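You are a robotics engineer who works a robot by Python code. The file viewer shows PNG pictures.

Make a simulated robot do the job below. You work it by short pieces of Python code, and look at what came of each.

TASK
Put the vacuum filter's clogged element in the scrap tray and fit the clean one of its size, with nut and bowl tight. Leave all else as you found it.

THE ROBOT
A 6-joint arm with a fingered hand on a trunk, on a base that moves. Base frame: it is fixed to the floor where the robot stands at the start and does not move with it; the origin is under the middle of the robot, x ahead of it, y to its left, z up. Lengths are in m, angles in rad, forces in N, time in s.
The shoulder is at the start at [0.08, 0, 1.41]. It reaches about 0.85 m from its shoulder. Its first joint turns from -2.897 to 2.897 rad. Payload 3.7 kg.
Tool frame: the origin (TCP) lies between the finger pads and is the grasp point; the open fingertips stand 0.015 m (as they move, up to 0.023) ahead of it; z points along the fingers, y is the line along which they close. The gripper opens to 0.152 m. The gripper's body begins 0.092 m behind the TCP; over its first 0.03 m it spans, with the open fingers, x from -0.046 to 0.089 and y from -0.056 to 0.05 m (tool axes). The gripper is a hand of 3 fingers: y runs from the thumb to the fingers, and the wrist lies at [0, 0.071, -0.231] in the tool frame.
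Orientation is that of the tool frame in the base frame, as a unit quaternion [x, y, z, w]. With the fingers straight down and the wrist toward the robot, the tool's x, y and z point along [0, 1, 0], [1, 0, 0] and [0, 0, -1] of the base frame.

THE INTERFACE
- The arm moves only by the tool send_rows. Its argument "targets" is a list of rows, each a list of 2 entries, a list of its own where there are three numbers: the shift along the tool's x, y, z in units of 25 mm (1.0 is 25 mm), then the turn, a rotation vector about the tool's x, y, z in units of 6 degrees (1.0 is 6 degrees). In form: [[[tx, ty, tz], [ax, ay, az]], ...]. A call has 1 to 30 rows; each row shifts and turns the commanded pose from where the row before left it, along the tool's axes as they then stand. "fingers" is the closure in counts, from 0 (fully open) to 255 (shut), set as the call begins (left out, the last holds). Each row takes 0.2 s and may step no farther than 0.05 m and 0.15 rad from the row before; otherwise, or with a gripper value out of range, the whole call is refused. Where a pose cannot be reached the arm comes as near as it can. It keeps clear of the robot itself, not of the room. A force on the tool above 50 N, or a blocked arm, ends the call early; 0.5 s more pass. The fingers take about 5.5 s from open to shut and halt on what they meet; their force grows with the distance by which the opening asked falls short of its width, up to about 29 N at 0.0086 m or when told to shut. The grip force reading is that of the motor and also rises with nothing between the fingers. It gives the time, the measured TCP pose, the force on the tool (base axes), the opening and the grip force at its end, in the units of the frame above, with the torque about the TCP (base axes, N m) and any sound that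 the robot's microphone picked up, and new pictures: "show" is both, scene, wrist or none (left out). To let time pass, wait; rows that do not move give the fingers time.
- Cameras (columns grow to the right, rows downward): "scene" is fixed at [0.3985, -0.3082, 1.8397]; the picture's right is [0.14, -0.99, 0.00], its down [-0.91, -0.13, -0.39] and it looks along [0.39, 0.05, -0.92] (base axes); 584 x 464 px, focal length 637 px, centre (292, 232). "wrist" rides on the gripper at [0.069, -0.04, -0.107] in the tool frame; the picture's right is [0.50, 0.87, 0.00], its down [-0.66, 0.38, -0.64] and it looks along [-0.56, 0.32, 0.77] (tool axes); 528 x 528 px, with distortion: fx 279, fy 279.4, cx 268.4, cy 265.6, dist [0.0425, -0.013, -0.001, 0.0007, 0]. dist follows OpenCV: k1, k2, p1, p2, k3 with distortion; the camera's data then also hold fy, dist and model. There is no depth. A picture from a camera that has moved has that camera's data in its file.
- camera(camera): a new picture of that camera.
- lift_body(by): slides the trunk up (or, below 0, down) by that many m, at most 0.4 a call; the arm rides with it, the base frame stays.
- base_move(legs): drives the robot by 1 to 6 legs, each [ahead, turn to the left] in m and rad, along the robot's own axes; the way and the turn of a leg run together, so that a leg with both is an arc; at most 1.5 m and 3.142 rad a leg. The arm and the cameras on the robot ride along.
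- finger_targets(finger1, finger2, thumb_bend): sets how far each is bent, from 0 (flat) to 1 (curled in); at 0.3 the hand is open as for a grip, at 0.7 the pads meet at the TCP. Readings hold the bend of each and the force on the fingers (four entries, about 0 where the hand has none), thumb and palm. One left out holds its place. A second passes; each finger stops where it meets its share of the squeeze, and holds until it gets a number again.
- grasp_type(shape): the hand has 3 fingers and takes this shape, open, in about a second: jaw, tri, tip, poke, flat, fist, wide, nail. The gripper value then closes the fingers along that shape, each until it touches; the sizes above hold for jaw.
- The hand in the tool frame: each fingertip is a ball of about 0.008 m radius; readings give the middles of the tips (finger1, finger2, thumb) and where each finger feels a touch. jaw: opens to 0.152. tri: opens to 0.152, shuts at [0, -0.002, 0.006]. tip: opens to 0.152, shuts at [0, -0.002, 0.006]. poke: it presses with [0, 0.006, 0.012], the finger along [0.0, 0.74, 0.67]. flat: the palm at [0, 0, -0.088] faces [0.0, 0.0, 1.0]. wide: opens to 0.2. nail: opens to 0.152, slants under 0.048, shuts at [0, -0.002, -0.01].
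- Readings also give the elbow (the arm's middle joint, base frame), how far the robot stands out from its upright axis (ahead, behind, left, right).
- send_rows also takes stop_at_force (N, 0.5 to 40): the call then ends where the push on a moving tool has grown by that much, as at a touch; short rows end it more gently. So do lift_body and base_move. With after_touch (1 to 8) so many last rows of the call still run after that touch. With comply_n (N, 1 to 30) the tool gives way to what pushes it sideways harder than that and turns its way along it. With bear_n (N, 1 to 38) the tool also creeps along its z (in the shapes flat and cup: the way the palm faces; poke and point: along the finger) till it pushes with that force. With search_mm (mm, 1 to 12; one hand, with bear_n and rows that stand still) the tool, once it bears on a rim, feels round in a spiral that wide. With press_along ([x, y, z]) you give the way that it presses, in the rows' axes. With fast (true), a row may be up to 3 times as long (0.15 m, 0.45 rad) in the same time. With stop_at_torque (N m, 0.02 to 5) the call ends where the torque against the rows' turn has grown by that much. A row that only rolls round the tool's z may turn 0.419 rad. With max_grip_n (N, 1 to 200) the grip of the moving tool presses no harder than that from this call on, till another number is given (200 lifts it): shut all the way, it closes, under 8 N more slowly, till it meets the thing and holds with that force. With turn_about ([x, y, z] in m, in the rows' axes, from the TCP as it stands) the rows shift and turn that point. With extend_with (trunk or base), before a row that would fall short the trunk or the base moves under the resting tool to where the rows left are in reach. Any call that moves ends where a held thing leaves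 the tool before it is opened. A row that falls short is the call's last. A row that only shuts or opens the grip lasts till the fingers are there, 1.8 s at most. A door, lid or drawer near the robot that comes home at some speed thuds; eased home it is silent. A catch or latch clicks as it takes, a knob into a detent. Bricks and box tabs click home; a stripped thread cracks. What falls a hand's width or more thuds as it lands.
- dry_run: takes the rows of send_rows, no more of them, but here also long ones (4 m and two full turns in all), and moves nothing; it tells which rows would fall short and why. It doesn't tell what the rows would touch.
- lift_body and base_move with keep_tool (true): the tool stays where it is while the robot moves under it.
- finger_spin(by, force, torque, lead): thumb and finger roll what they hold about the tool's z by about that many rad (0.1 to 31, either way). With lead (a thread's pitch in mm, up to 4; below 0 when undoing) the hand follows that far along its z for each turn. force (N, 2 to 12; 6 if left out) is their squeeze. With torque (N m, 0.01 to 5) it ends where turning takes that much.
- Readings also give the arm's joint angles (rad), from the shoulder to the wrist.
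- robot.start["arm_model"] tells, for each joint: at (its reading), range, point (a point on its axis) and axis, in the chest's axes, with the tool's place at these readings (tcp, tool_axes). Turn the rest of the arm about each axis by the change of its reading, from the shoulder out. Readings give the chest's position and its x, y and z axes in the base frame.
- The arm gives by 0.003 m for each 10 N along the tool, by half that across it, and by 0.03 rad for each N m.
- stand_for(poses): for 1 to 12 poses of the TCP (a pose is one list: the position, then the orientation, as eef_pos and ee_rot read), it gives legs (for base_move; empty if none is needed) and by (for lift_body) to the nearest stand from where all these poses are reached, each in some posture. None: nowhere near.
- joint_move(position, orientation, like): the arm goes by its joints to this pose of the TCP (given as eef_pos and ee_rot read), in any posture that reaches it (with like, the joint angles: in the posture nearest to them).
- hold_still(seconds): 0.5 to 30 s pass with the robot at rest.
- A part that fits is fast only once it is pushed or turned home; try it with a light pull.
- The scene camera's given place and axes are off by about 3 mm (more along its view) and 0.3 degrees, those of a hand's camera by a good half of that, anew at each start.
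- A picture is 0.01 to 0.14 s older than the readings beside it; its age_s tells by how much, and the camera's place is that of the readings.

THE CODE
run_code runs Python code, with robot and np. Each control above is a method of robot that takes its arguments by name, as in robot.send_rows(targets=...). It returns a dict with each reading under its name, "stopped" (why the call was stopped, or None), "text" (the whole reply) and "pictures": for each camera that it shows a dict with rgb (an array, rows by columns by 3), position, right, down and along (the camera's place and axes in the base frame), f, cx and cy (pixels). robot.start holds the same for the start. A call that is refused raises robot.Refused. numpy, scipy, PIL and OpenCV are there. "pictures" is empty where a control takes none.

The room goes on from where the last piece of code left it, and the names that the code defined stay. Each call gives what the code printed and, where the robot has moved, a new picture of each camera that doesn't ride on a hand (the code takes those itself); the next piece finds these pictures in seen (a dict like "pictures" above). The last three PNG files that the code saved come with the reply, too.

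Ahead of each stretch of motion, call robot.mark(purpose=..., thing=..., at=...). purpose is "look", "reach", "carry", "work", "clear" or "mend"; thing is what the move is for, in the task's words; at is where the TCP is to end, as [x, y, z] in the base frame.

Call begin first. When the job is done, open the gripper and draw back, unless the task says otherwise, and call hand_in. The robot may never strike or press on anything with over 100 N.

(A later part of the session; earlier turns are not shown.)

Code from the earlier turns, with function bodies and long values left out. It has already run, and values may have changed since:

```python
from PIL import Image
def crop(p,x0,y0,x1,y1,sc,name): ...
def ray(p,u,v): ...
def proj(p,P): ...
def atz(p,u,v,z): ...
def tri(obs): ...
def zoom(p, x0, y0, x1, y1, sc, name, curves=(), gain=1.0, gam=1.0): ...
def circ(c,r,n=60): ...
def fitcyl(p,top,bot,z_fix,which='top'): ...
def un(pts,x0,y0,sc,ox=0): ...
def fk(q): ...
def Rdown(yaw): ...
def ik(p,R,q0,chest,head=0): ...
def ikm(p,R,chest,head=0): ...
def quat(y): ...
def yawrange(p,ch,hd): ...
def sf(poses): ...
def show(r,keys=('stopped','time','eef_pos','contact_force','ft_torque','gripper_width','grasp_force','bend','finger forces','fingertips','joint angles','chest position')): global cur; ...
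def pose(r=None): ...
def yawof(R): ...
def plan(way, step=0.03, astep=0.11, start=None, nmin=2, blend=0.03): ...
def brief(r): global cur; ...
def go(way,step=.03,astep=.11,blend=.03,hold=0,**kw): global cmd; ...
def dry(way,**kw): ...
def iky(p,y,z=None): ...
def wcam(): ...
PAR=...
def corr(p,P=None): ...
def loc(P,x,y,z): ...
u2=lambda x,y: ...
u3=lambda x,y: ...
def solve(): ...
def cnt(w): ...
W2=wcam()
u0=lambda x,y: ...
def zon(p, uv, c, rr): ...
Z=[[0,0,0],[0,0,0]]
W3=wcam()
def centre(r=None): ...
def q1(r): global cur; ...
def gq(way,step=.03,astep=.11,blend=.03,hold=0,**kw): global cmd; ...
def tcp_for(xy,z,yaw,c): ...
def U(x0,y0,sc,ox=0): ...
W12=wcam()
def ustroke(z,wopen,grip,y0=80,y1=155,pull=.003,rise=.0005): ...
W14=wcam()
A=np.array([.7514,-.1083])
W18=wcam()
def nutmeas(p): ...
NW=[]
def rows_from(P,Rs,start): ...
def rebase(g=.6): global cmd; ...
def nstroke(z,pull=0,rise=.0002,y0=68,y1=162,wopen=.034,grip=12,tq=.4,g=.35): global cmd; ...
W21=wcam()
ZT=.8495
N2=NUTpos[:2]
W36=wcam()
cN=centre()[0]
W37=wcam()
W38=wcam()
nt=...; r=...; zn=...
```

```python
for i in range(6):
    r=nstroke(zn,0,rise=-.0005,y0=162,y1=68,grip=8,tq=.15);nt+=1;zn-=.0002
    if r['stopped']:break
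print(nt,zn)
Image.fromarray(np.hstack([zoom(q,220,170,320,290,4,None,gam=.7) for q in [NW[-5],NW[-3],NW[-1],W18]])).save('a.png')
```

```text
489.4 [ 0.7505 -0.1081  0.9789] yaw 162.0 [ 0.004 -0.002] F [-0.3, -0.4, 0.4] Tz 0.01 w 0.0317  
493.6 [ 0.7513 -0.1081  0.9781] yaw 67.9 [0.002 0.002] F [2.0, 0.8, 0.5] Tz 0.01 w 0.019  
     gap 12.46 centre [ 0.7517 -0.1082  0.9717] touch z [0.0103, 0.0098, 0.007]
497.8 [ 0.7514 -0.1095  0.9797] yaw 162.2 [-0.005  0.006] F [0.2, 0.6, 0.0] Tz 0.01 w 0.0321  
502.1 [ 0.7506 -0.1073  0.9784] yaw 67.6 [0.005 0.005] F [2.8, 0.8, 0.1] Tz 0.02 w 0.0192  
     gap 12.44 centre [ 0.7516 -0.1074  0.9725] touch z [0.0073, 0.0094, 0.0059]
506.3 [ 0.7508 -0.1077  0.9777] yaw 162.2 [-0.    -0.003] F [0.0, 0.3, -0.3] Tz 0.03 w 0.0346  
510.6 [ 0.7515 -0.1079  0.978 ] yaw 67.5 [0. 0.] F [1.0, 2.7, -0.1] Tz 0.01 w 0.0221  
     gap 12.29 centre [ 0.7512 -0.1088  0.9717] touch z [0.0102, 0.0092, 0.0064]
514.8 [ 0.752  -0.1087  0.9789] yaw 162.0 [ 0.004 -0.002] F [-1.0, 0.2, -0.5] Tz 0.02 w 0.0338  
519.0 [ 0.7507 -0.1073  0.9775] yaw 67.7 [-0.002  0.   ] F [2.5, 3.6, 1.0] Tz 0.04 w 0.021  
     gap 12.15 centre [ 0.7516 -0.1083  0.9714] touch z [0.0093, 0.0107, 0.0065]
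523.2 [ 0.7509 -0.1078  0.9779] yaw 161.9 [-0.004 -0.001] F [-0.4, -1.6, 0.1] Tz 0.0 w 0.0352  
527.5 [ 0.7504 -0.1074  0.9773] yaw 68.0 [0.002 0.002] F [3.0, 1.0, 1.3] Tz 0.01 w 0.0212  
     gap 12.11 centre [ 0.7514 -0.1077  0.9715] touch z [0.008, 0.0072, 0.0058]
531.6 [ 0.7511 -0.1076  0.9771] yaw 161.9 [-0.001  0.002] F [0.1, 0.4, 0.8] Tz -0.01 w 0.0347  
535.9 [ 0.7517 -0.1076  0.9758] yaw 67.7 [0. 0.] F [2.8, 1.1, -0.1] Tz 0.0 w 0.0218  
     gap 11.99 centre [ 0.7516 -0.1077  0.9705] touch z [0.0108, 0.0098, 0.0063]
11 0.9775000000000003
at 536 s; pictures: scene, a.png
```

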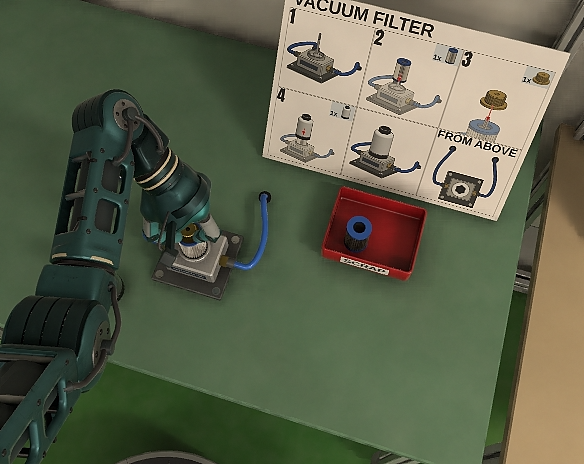

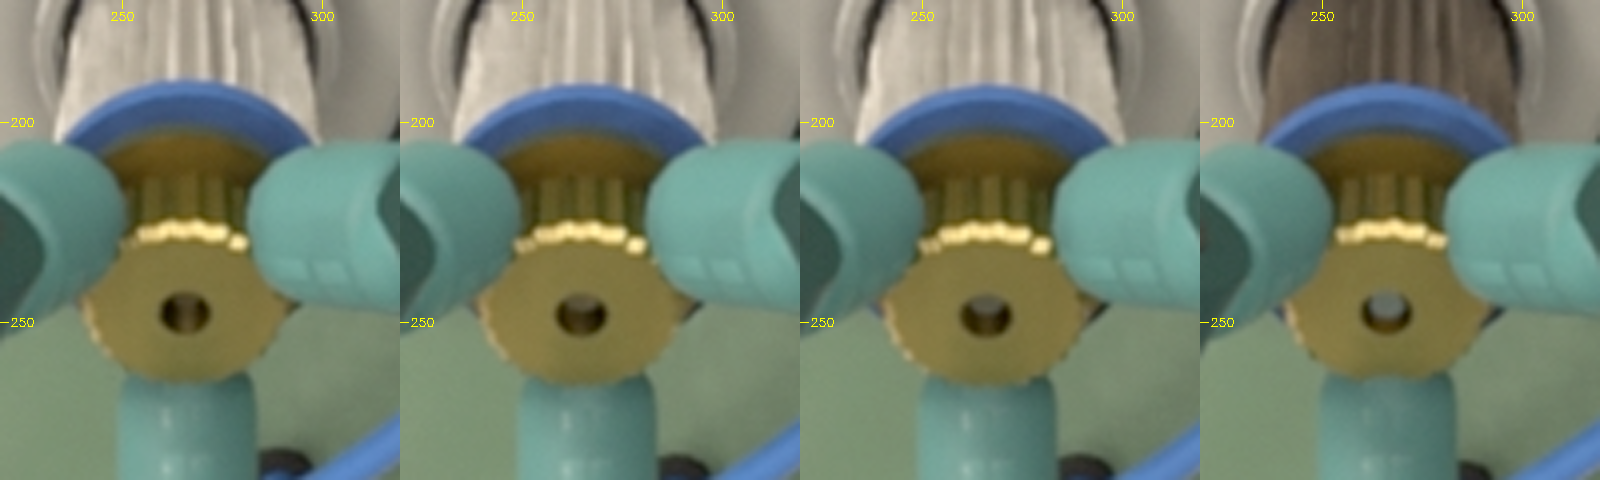

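```python
for i in range(7):
    r=nstroke(zn,0,rise=-.0003,y0=162,y1=68,grip=8,tq=.12);nt+=1;zn=max(zn-.0002,.9767)
    if r['stopped'] or r['ft_torque'][2]>.09:break
print(nt,zn);brief(r)
Image.fromarray(np.hstack([zoom(q,220,170,320,290,4,None,gam=.7) for q in [NW[-3],NW[-2],NW[-1],W18]])).save('a.png')
```

```text
540.2 [ 0.7514 -0.1085  0.9779] yaw 162.0 [ 0.001 -0.002] F [0.2, 0.6, -0.3] Tz 0.04 w 0.0329  
544.2 [ 0.7514 -0.1077  0.9763] yaw 67.9 [-0.001  0.004] F [0.1, 2.8, -1.0] Tz 0.03 w 0.0204  
     gap 11.53 centre [ 0.7516 -0.1073  0.9702] touch z [0.0094, 0.0094, 0.0063]
548.4 [ 0.7499 -0.1088  0.9763] yaw 161.9 [-0.001  0.002] F [-0.1, -0.6, -0.8] Tz -0.02 w 0.0343  
553.4 [ 0.7512 -0.108   0.9766] yaw 68.2 [0.002 0.002] F [0.9, -0.5, -0.1] Tz 0.06 w 0.0212  
     gap 11.52 centre [ 0.7517 -0.1084  0.9708] touch z [0.0046, 0.007, 0.0058]
558.4 [ 0.7508 -0.1079  0.9763] yaw 162.0 [0. 0.] F [0.2, -0.1, 0.1] Tz 0.03 w 0.0345  
562.6 [ 0.751  -0.1083  0.9761] yaw 68.0 [0.003 0.004] F [0.1, 2.2, 0.7] Tz 0.0 w 0.0213  
     gap 11.07 centre [ 0.7509 -0.1072  0.97  ] touch z [0.01, 0.0085, 0.0061]
566.9 [ 0.7516 -0.1076  0.9775] yaw 162.3 [0.005 0.004] F [-0.5, -0.4, 0.6] Tz 0.0 w 0.0326  
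571.2 [ 0.7511 -0.1096  0.9754] yaw 68.1 [0. 0.] F [-0.8, -0.4, 0.8] Tz 0.04 w 0.0207  
     gap 10.95 centre [ 0.7507 -0.1096  0.9693] touch z [0.0087, 0.006, 0.0059]
575.4 [ 0.7516 -0.1097  0.9757] yaw 161.9 [-0.005  0.004] F [-0.3, 0.9, 0.1] Tz -0.02 w 0.0328  
579.7 [ 0.751  -0.1095  0.975 ] yaw 68.0 [ 0.002 -0.002] F [-0.5, -1.4, -0.7] Tz 0.05 w 0.0211  
     gap 10.72 centre [ 0.7513 -0.109   0.9694] touch z [0.0091, 0.0067, 0.006]
584.0 [ 0.7518 -0.1087  0.9776] yaw 162.2 [ 0.005 -0.004] F [-0.8, 0.3, 0.1] Tz -0.01 w 0.0323  
587.0 [ 0.752  -0.1088  0.9771] yaw 128.5 [0.001 0.003] F [-0.1, -0.7, 0.1] Tz 0.09 w 0.0189 stopped in row 7: the torque grew by the amount asked; the commanded pose is now the measured one 
   >> stopped in row 7 the torque grew by the amount asked; the commanded pose is now the measured one
     gap 10.4 centre [ 0.7512 -0.1084  0.9711] touch z [0.0075, 0.007, 0.0056]
17 0.9767
stopped stopped in row 7: the torque grew by the amount asked; the commanded pose is now the measured one t 587.0 pos [ 0.752  -0.1088  0.9771] yaw 128.5 zaxis [ 0.001  0.003 -1.   ]
  F [-0.1, -0.7, 0.1] T [0.03, 0.01, 0.09] w 0.0189 g 7.8 ff [8.6, 7.4, 0.0, 0.1, 8.4, 0.0] bend [0.65, 0.65, 0.65]
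  tips [[0.0161, 0.009, 0.0055], [-0.0156, 0.0086, 0.0065], [-0.0002, -0.0169, 0.0059]] q [-0.464, 0.382, 0.0, 1.475, -0.559, -1.429, -2.229] chest z 1.4716
  >> touch: [[0.0116, 0.0058, 0.0075], [-0.0111, 0.0072, 0.007], [-0.0004, -0.0118, 0.0056]]
  >> joints allow a turn about the tool's z of: [1.222, -0.698]
  >> stopped in row 7: the torque grew by the amount asked; the commanded pose is now the measured one
at 587 s; pictures: scene, a.png
```

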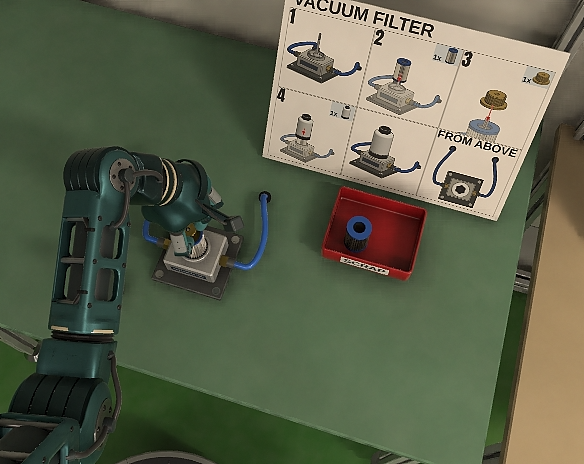

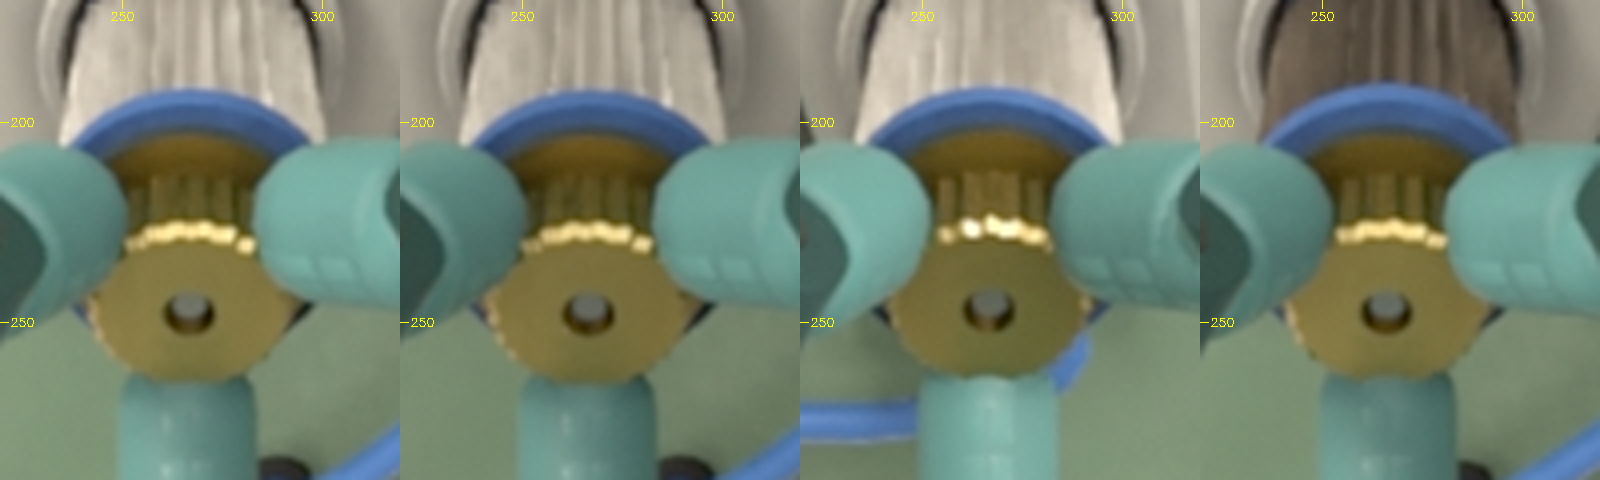

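```python
cN=centre()[0]
r=robot.send_rows(targets=[[[0,0,0],[0,0,.3]]]*5,turn_about=cN.tolist(),stop_at_torque=.14,max_grip_n=12);brief(r);cmd=pose()
W39=wcam()
Image.fromarray(np.hstack([zoom(q,235,180,300,275,9,None,gam=.7) for q in [NW[-1],W39]])).save('a.png')
```

```text
stopped None t 589.3 pos [ 0.7534 -0.1081  0.9758] yaw 119.8 zaxis [-0.001 -0.004 -1.   ]
  F [-0.4, -0.9, 0.8] T [0.02, 0.0, 0.23] w 0.0192 g 12.1 ff [13.1, 11.2, 0.1, 0.1, 12.5, 0.1] bend [0.65, 0.65, 0.65]
  tips [[0.015, 0.0084, 0.0058], [-0.0156, 0.0086, 0.0065], [-0.0002, -0.0169, 0.0059]] q [-0.478, 0.412, 0.0, 1.424, -0.621, -1.503, -2.087] chest z 1.4716
  >> touch: [[0.0103, 0.0071, 0.0067], [-0.0111, 0.0056, 0.0057], [0.0003, -0.0115, 0.0065]]
  >> joints allow a turn about the tool's z of: [1.047, -0.873]
at 589 s; pictures: scene, a.png
```

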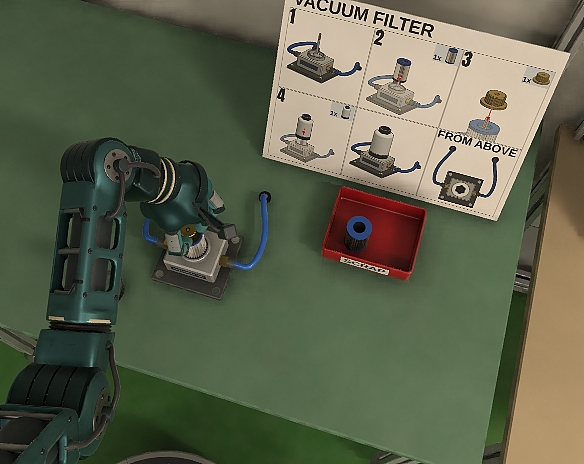

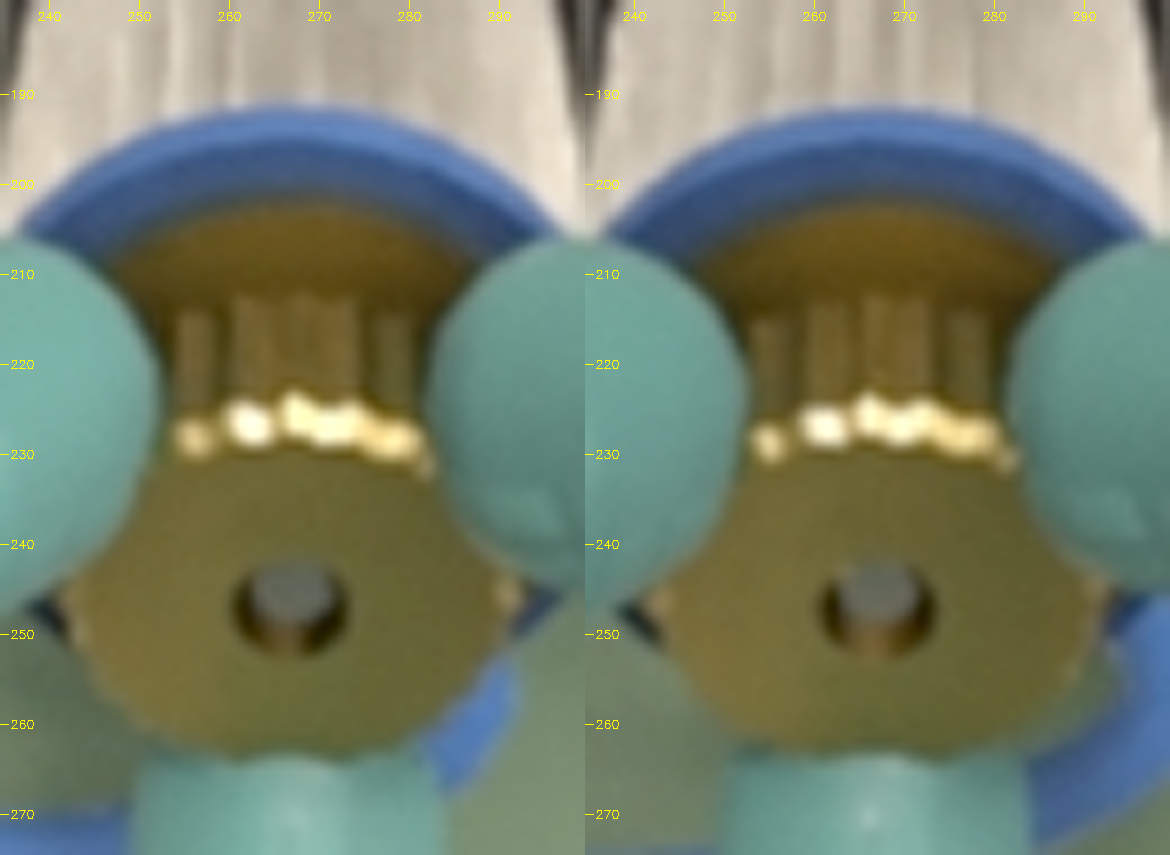

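```python
robot.mark(purpose='clear',thing='nut of the vacuum filter',at=[*A,1.008])
r=robot.send_rows(targets=[Z],fingers=cnt(.036));q1(r)
W40=wcam()
B2=np.array([.6776,.0300])
robot.mark(purpose='reach',thing='bowl of the vacuum filter',at=[*B2,.927])
r=gq([([*A,1.012],122),([.70,-.01,1.012],145),([*B2,1.0],150),([*B2,.978],150)],step=.018,blend=.012,fingers=cnt(.078))
W41=wcam();zoom(corr(W41),190,110,350,290,5.5,'a.png',gam=.7,curves=[circ([*B2,ZT],.029),circ([*B2,.951],.0175),circ([*B2,.935],.029)])
```

```text
590.4 [ 0.7534 -0.1079  0.9758] yaw 119.4 [-0.002 -0.001] F [-0.1, -0.58, -0.18] Tz 0.01 w 0.034  
593.8 [0.6764 0.0303 0.9791] yaw 149.5 [0.002 0.004] F [0.4, -0.3, 0.0] Tz 0.02 w 0.0775
at 594 s; pictures: scene, a.png
```

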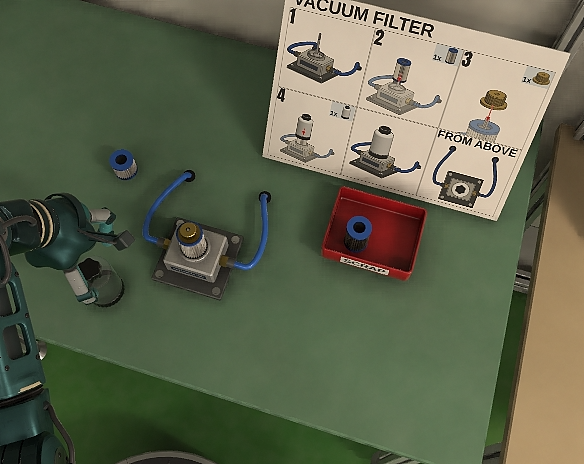

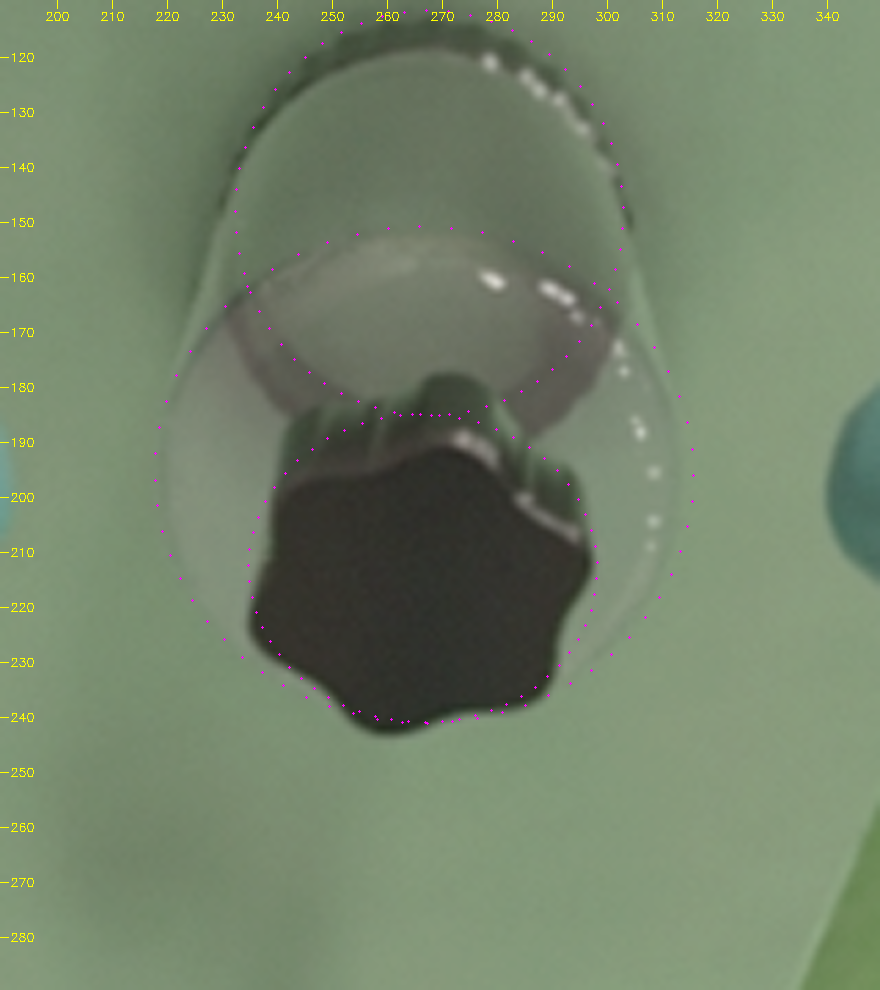

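```python
S3=seen['scene']
rebase(.6)
B2=B2+[0,.0008]
r=gq([([*B2,.927],150)],step=.012,stop_at_force=3)
r=robot.send_rows(targets=[Z,Z],fingers=255,max_grip_n=15);brief(r);print(centre())
W42=wcam();zBg=cur['eef_pos'][2];Rg=pose()[1]
assert .048<r['gripper_width']<.058
cB=centre()[0]
robot.mark(purpose='carry',thing='bowl of the vacuum filter',at=[*A,.981])
r=gq([([*B2,1.04],150),([.705,-.02,1.08],152),(tcp_for(A,1.075,156,cB),156)],step=.025,blend=.025);print(centre())
W43=wcam();Image.fromarray(np.hstack([zoom(q,195,90,340,320,3.6,None,gam=.7) for q in(W42,W43,W14)])).save('a.png')
```

```text
596.3 [0.677  0.0312 0.9284] yaw 149.7 [0.002 0.001] F [0.8, -0.3, 0.2] Tz 0.0 w 0.0775  
stopped None t 598.0 pos [0.6771 0.0312 0.928 ] yaw 149.8 zaxis [ 0.003  0.002 -1.   ]
  F [0.1, -0.4, -0.2] T [0.0, 0.03, 0.0] w 0.0519 g 14.9 ff [13.4, 12.2, 0.0, 0.0, 14.3, 0.0] bend [0.56, 0.56, 0.57]
  tips [[0.0298, 0.0165, 0.0064], [-0.0304, 0.0173, 0.0066], [0.0002, -0.0334, 0.0061]] q [-0.819, 0.173, 0.0, 1.6, -0.559, -1.346, -2.199] chest z 1.4716
  >> mean force: [0.01, -0.05, -0.18]
  >> touch: [[0.0248, 0.0148, 0.006], [-0.0246, 0.0144, 0.0061], [0.0, -0.0277, 0.006]]
  >> joints allow a turn about the tool's z of: [1.222, -0.698]
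(array([-0.0005,  0.0008,  0.0064]), np.float64(0.034160510676844974), array([0.6767, 0.032 , 0.9216]))
601.3 [ 0.7504 -0.1099  1.0766] yaw 155.8 [0.006 0.006] F [-0.1, 0.1, 0.4] Tz 0.0 w 0.0516  
(array([0.0001, 0.0004, 0.0059]), np.float64(0.03378175942203341), array([ 0.75  , -0.1098,  1.0707]))
at 601 s; pictures: scene, a.png
```

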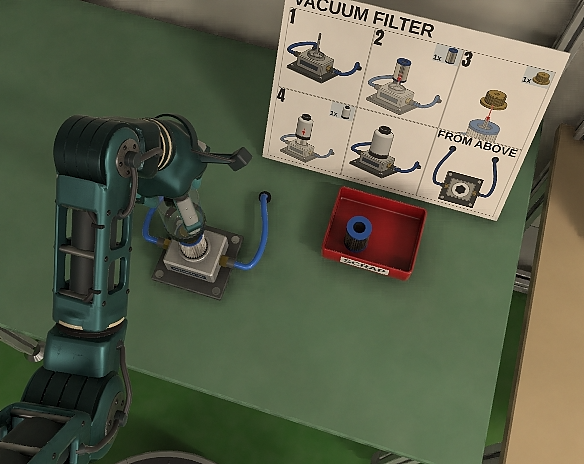

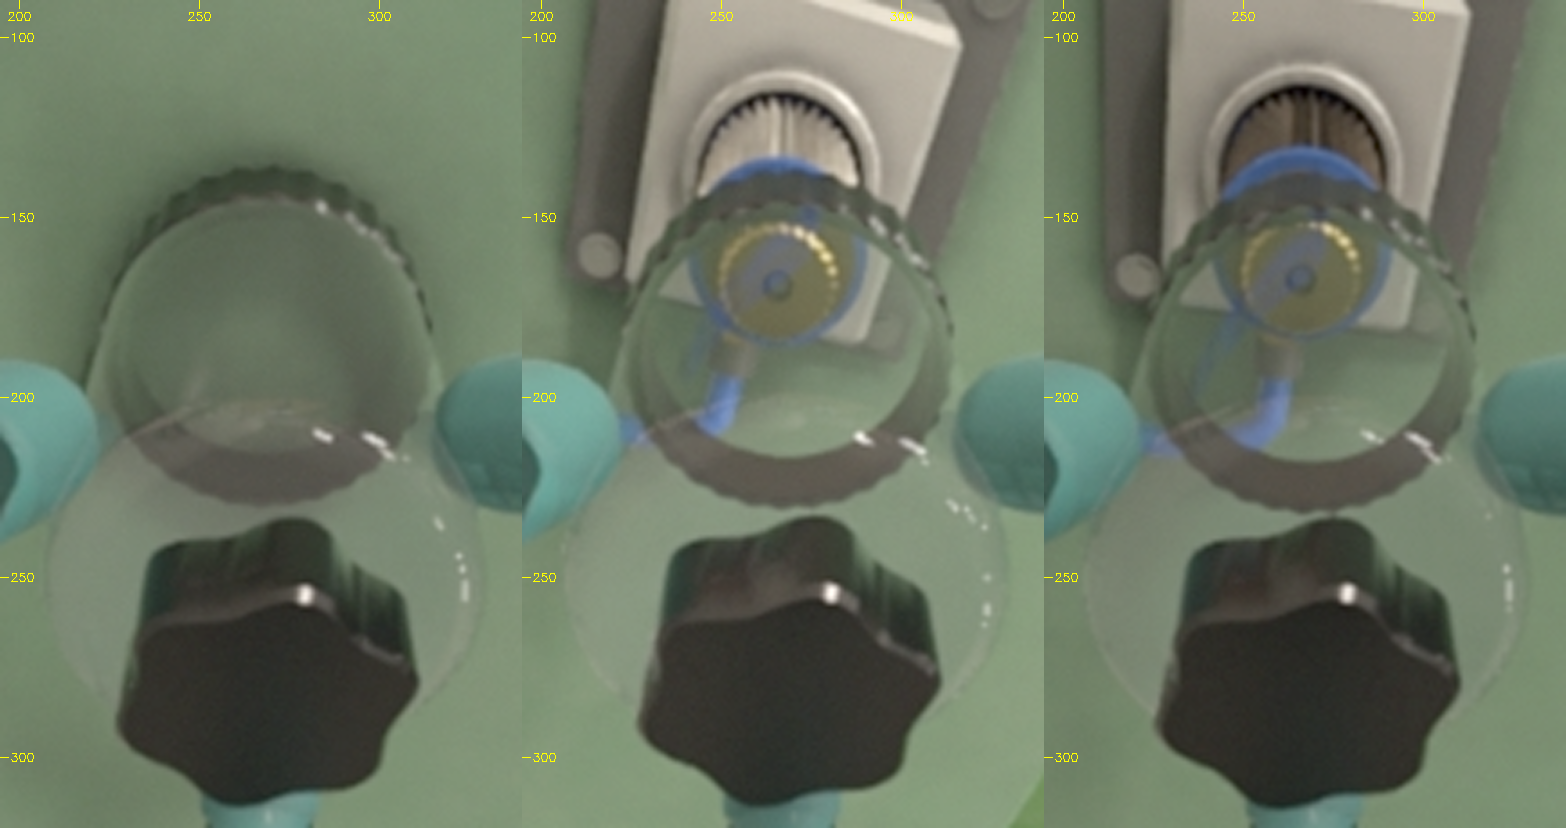

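```python
cB=centre()[0]
rebase(.7)
r=gq([(tcp_for(A,.993,156,cB),156)],step=.012,stop_at_force=3);print(centre())
W44=wcam();zoom(corr(W44),205,120,330,250,8,'a.png',gam=.7,curves=[circ([*A,cur['eef_pos'][2]-(zBg-ZT)],.0285),circ([*A,PAR['zr']],PAR['rro'])])
zoom(W44,205,120,330,250,8,'b.png',gam=.7)
```

```text
605.2 [ 0.7501 -0.1093  0.9915] yaw 155.8 [-0.005  0.004] F [0.0, 0.4, -0.8] Tz -0.01 w 0.0516  
(array([0.0001, 0.0004, 0.0059]), np.float64(0.03378175942203341), array([ 0.7497, -0.1092,  0.9856]))
at 605 s; pictures: scene, a.png, b.png
```

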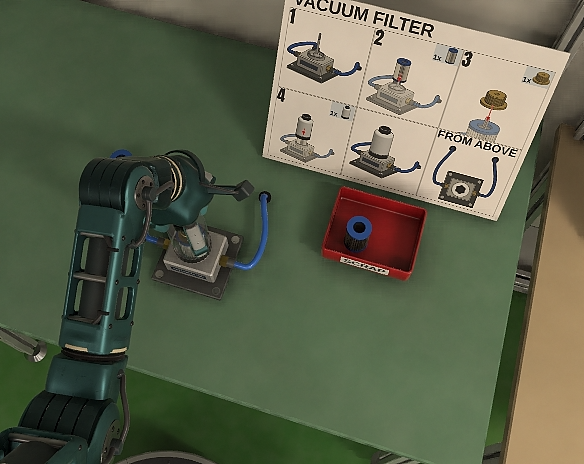

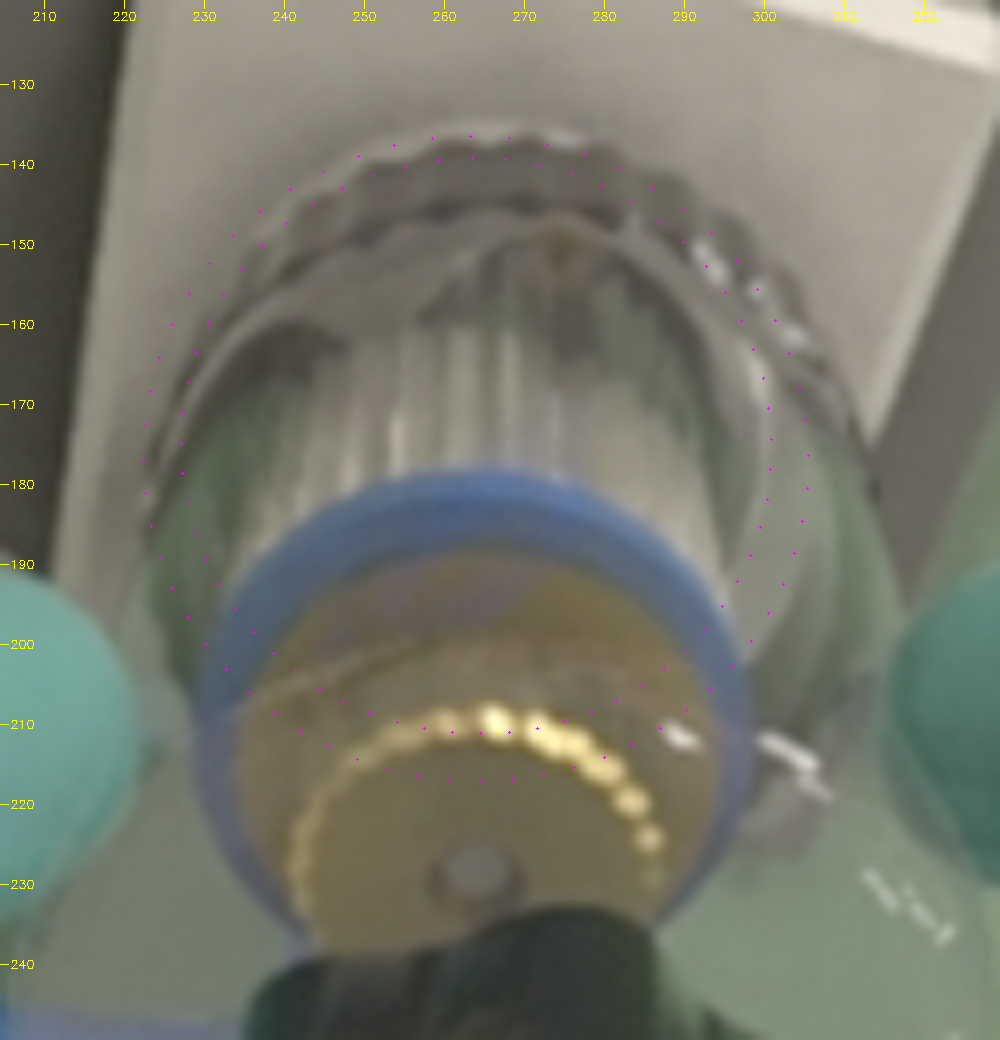

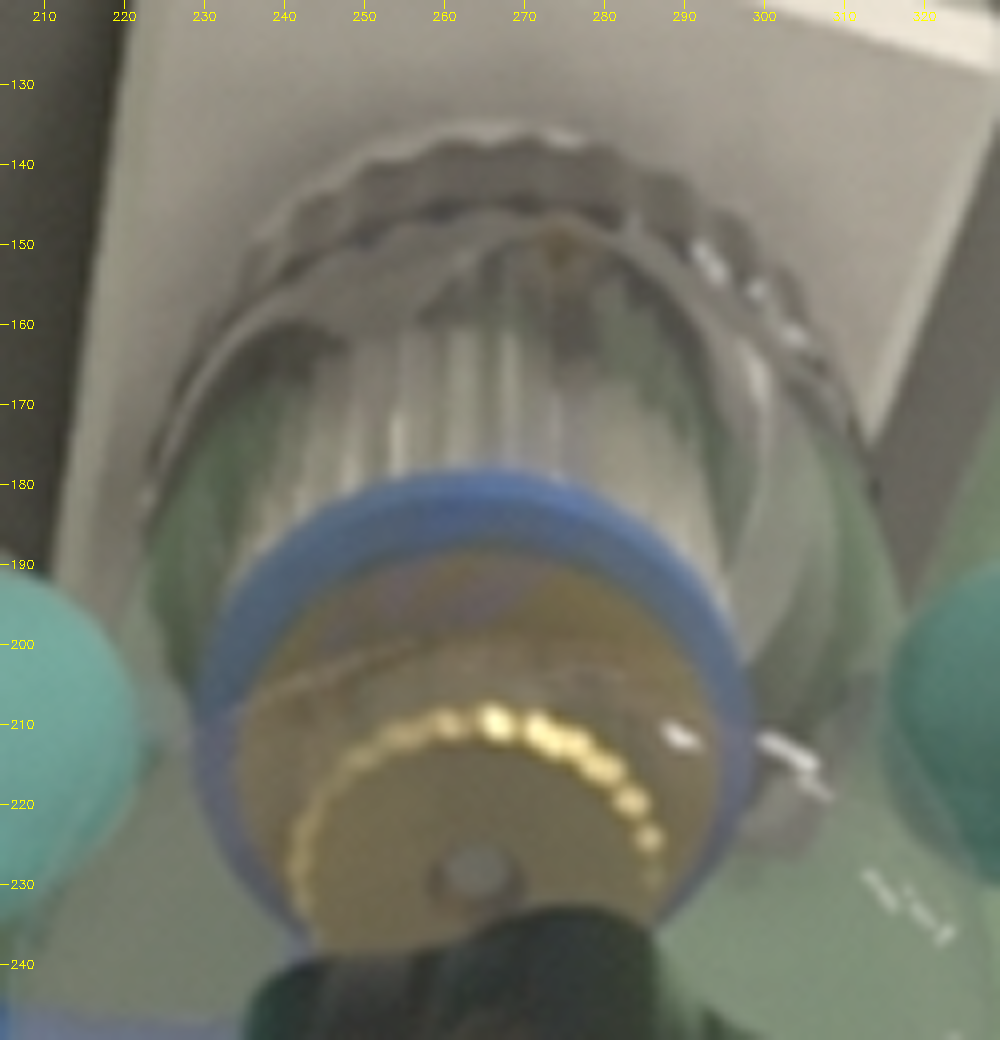

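```python
cmd=(pose()[0],cmd[1])
t=cmd[0][:2]+[.0027,-.0003]
r=gq([([*t,.991],156),([*t,.976],156)],step=.002,blend=.0005,stop_at_force=4);brief(r);print(centre())
W45=wcam();Image.fromarray(np.hstack([zoom(q,200,110,335,320,4.5,None,gam=.7) for q in(W45,W12)])).save('a.png')
```

```text
607.7 [ 0.7539 -0.1083  0.9805] yaw 155.8 [-0.004  0.002] F [-2.8, -0.5, 0.6] Tz -0.01 w 0.0516 stopped in row 10: the force on the tool changed by as much as was asked; the commanded pose now lies on the row's line, as far along as the tool got 
   >> stopped in row 10 the force on the tool changed by as much as was asked; the commanded pose now lies on the row's line, as far along as the tool got
stopped stopped in row 10: the force on the tool changed by as much as was asked; the commanded pose now lies on the row's line, as far along as the tool got t 607.7 pos [ 0.7539 -0.1083  0.9805] yaw 155.8 zaxis [-0.004  0.002 -1.   ]
  F [-2.8, -0.5, 0.6] T [-0.02, 0.0, -0.01] w 0.0516 g 14.8 ff [14.6, 13.5, 0.0, 0.0, 14.9, 0.0] bend [0.56, 0.57, 0.57]
  tips [[0.0298, 0.0165, 0.0064], [-0.0303, 0.0166, 0.0062], [0.0002, -0.0334, 0.0061]] q [-0.4, 0.33, 0.0, 1.578, -0.274, -1.267, -2.731] chest z 1.4706
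  >> touch: [[0.0243, 0.015, 0.0063], [-0.0251, 0.0143, 0.005], [0.0002, -0.0265, 0.0059]]
  >> joints allow a turn about the tool's z of: [1.571, -0.175]
  >> stopped in row 10: the force on the tool changed by as much as was asked; the commanded pose now lies on the row's line, as far along as the tool got
(array([-0.0003,  0.0006,  0.0062]), np.float64(0.0340151610996714), array([ 0.7534, -0.1078,  0.9743]))
at 608 s; pictures: scene, a.png
```

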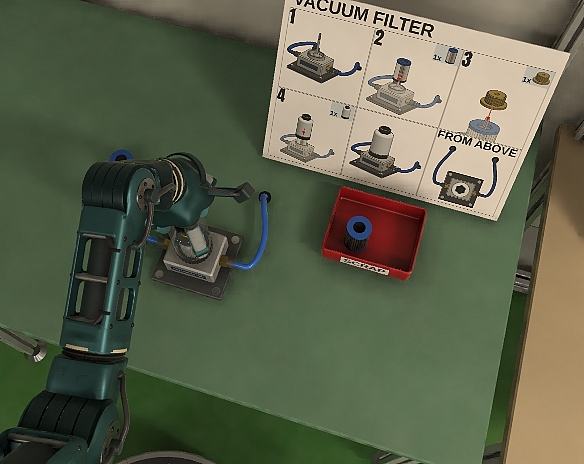

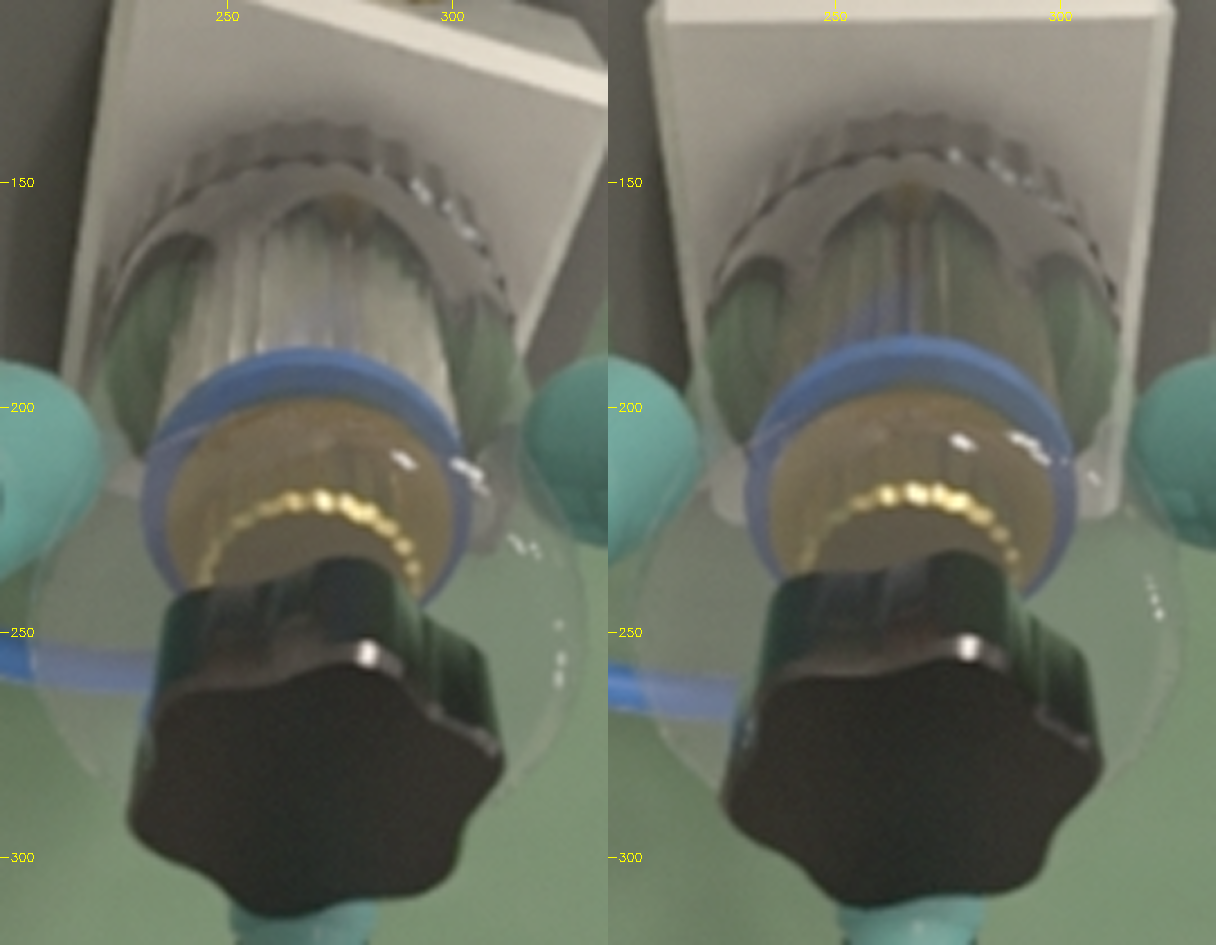

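```python
robot.mark(purpose='work',thing='bowl of the vacuum filter',at=[*A,.974])
def knobz(p):
    # height of the knob's top from its far outline (valleys), and the lobes' angle
    a=p['rgb'].astype(float).mean(2);q=corr(p);best=None
    from scipy.ndimage import map_coordinates
    ca=np.arctan2(*(A-q['position'][:2])[::-1]);t=ca+np.radians(np.arange(-100,101,4))
    for z in np.arange(.994,1.012,.0004):
        for ph in np.radians(np.arange(0,60,1.5)):
            rr=.01635+.00115*np.cos(6*(t-ph));v=[]
            for d in(-.0005,.0005):
                uv=proj(q,np.c_[A[0]+(rr+d)*np.cos(t),A[1]+(rr+d)*np.sin(t),np.full(len(t),z)]);v.append(map_coordinates(a,uv.T[::-1],order=1))
            sc=np.clip(v[1]-v[0],-20,40).mean()
            if best is None or sc>best[0]:best=(sc,z,np.degrees(ph))
    return np.round(best,4)
def bstroke(z,y0=161,y1=75,tq=.25,grip=12):
    global cmd
    rows,end=plan([([*A,z],y0)],astep=.14)
    r=robot.send_rows(targets=[Z]+rows,fingers=cnt(.067));cmd=end;q1(r)
    if r['stopped']: return r
    rebase(.35)
    rows,end=plan([([*A,z-.0008],y1)],astep=.14)
    r=robot.send_rows(targets=[Z]+rows,fingers=255,max_grip_n=grip,stop_at_torque=tq);q1(r);cmd=end if not r['stopped'] else pose()
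    BW.append(wcam());print('     knob',knobz(BW[-1]),'centre',centre()[2]);return r
print('start',knobz(W2),knobz(W3),'now',knobz(W45))
cB=centre()[0];BW=[]
r=gq([(tcp_for(A,.9798,146,cB),146),(tcp_for(A,.979,75,cB),75)],astep=.13,stop_at_torque=.25)
BW.append(wcam());print(knobz(BW[-1]))
zb=.980;nb=1
for i in range(4):
    if r['stopped']:break
    r=bstroke(zb);nb+=1;zb-=.0006
Image.fromarray(np.hstack([zoom(q,200,110,335,320,3.8,None,gam=.7) for q in(BW[0],BW[len(BW)//2],BW[-1])])).save('a.png')
```

```text
start [31.9306  0.9992 51.    ] [32.6908  1.     51.    ] now [36.1586  1.006  19.5   ]
610.8 [ 0.751  -0.1095  0.9802] yaw 75.2 [ 0.003 -0.004] F [2.7, 0.5, 3.9] Tz 0.02 w 0.0518  
[26.3634  1.0056  0.    ]
615.7 [ 0.7515 -0.1104  0.9804] yaw 161.2 [ 0.    -0.007] F [0.2, -0.2, 0.2] Tz 0.01 w 0.0664  
619.7 [ 0.7504 -0.109   0.9798] yaw 74.9 [ 0.001 -0.006] F [-3.1, -0.2, 0.2] Tz 0.04 w 0.0526  
     knob [27.3771  1.0072 37.5   ] centre [ 0.752 -0.108  0.974]
623.8 [ 0.7515 -0.108   0.9808] yaw 161.0 [-0.004 -0.005] F [0.0, 0.1, 0.5] Tz 0.0 w 0.0664  
627.9 [ 0.7504 -0.1079  0.9789] yaw 75.2 [ 0.004 -0.002] F [-1.7, -0.2, 2.4] Tz 0.01 w 0.0535  
     knob [29.1146  1.0048  6.    ] centre [ 0.7517 -0.1082  0.9727]
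631.9 [ 0.7522 -0.1085  0.9796] yaw 161.0 [ 0.002 -0.003] F [-1.2, 0.4, -0.3] Tz 0.01 w 0.0663  
635.9 [ 0.7515 -0.1078  0.9778] yaw 74.8 [ 0.002 -0.   ] F [-0.3, -0.3, 0.3] Tz 0.06 w 0.0539  
     knob [35.0806  1.0048 42.    ] centre [ 0.7505 -0.1081  0.9715]
639.9 [ 0.7513 -0.1076  0.9781] yaw 160.9 [-0.001  0.002] F [0.5, -0.4, 0.5] Tz -0.01 w 0.0668  
643.9 [ 0.7525 -0.1071  0.9775] yaw 74.9 [ 0.002 -0.   ] F [0.9, -0.5, 0.4] Tz 0.0 w 0.055  
     knob [37.946   1.0052 16.5   ] centre [ 0.7536 -0.107   0.9717]
at 644 s; pictures: scene, a.png
```

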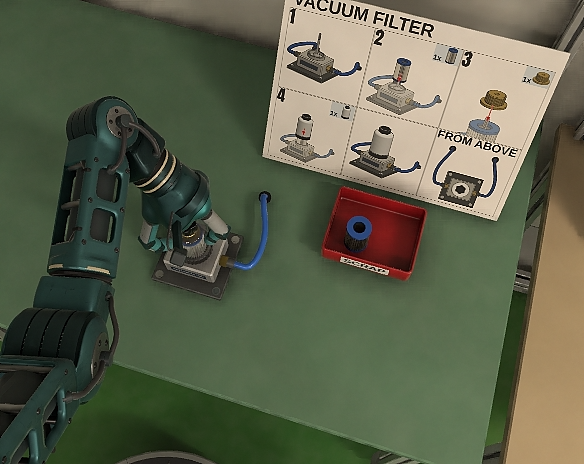

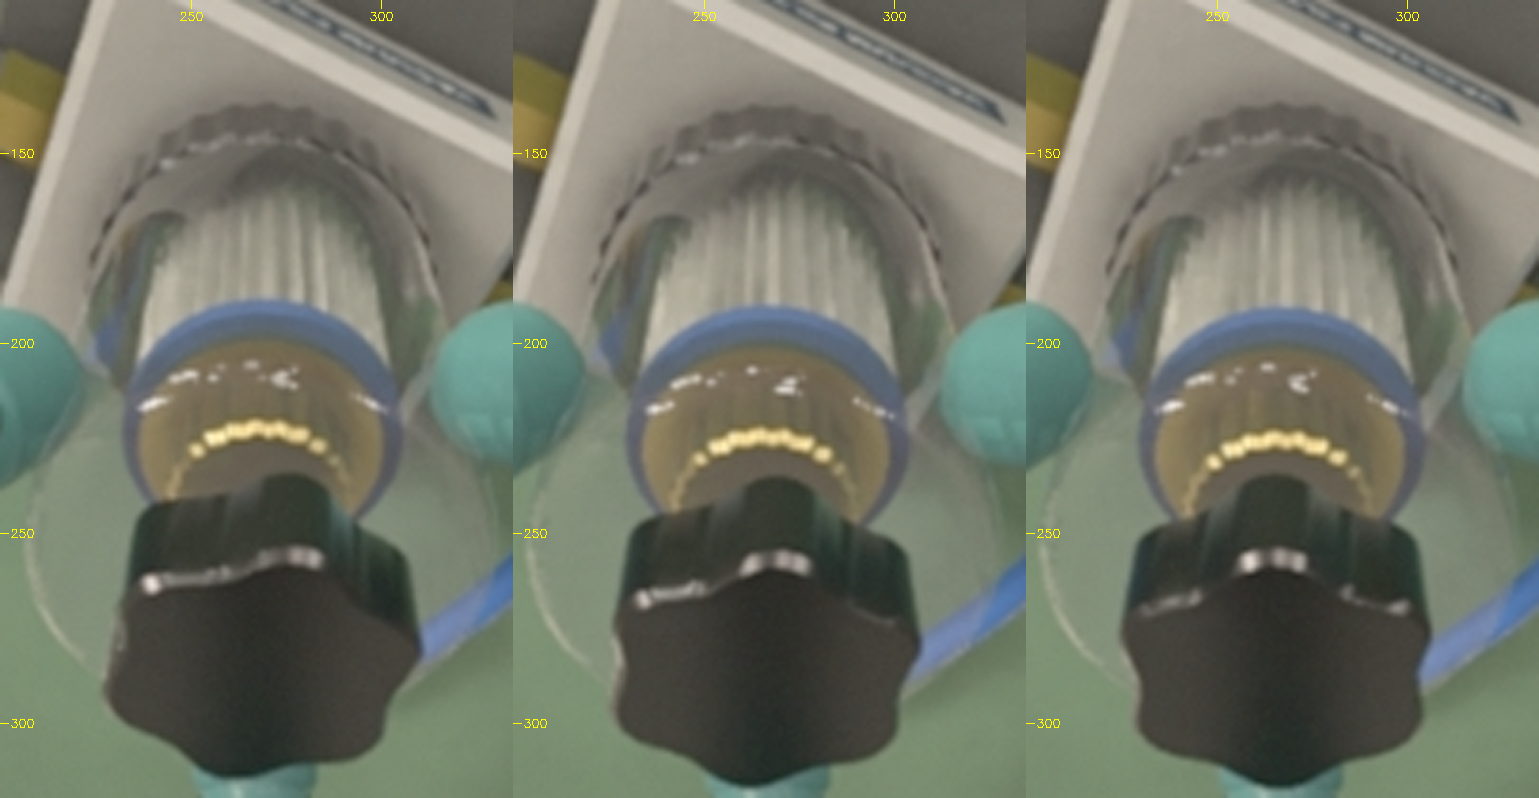

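```python
for i in range(6):
    r=bstroke(zb);nb+=1;zb-=.0006
    if r['stopped'] or r['ft_torque'][2]>.15:break
print(nb,zb)
Image.fromarray(np.hstack([zoom(q,200,110,335,320,3.8,None,gam=.7) for q in(BW[4],BW[-3],BW[-1])])).save('a.png')
```

```text
647.8 [ 0.7528 -0.107   0.978 ] yaw 160.9 [ 0.004 -0.002] F [0.4, -0.6, -0.7] Tz 0.0 w 0.0666  
651.8 [ 0.7526 -0.1089  0.9771] yaw 75.1 [0.    0.002] F [2.2, -0.5, 0.0] Tz 0.03 w 0.0546  
     knob [35.5694  1.004  49.5   ] centre [ 0.7531 -0.1085  0.9714]
655.9 [ 0.7506 -0.1101  0.977 ] yaw 161.2 [0.    0.003] F [0.4, -0.3, -0.4] Tz 0.0 w 0.0671  
660.0 [ 0.7507 -0.1082  0.9774] yaw 74.7 [ 0.001 -0.006] F [-0.4, 2.4, -0.1] Tz 0.08 w 0.0538  
     knob [34.3818  1.0036 27.    ] centre [ 0.7508 -0.1079  0.9714]
664.0 [ 0.7505 -0.1095  0.9762] yaw 160.8 [ 0.001 -0.002] F [0.1, -1.0, 0.8] Tz -0.02 w 0.0669  
668.1 [ 0.7502 -0.1079  0.9756] yaw 75.2 [-0.002  0.002] F [-1.5, 1.7, -0.4] Tz 0.05 w 0.0524  
     knob [36.1029  1.0028  0.    ] centre [ 0.7507 -0.1083  0.9701]
672.1 [ 0.7516 -0.1082  0.977 ] yaw 161.2 [-0.006  0.001] F [-0.3, 0.2, 0.5] Tz -0.01 w 0.0663  
676.2 [ 0.7525 -0.1081  0.9747] yaw 74.7 [ 0.002 -0.   ] F [1.1, 1.2, 0.8] Tz 0.04 w 0.053  
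     knob [31.803   1.0036 33.    ] centre [ 0.7518 -0.1078  0.9685]
680.1 [ 0.7521 -0.1085  0.975 ] yaw 160.8 [-0.003  0.   ] F [0.1, 0.1, -0.4] Tz 0.01 w 0.0662  
684.0 [ 0.7521 -0.1083  0.9755] yaw 75.2 [ 0.003 -0.004] F [1.0, 0.1, -0.7] Tz 0.03 w 0.0538  
     knob [35.7464  1.0024  7.5   ] centre [ 0.7517 -0.1081  0.9692]
687.9 [ 0.7524 -0.1081  0.9753] yaw 160.9 [-0.    -0.003] F [-0.4, -0.5, 0.3] Tz 0.02 w 0.0663  
691.9 [ 0.7504 -0.1088  0.9734] yaw 74.9 [0.004 0.001] F [3.5, -2.4, 0.5] Tz 0.02 w 0.0541  
     knob [32.2681  1.0012 42.    ] centre [ 0.7506 -0.1098  0.9677]
11 0.9739999999999995
at 692 s; pictures: scene, a.png
```

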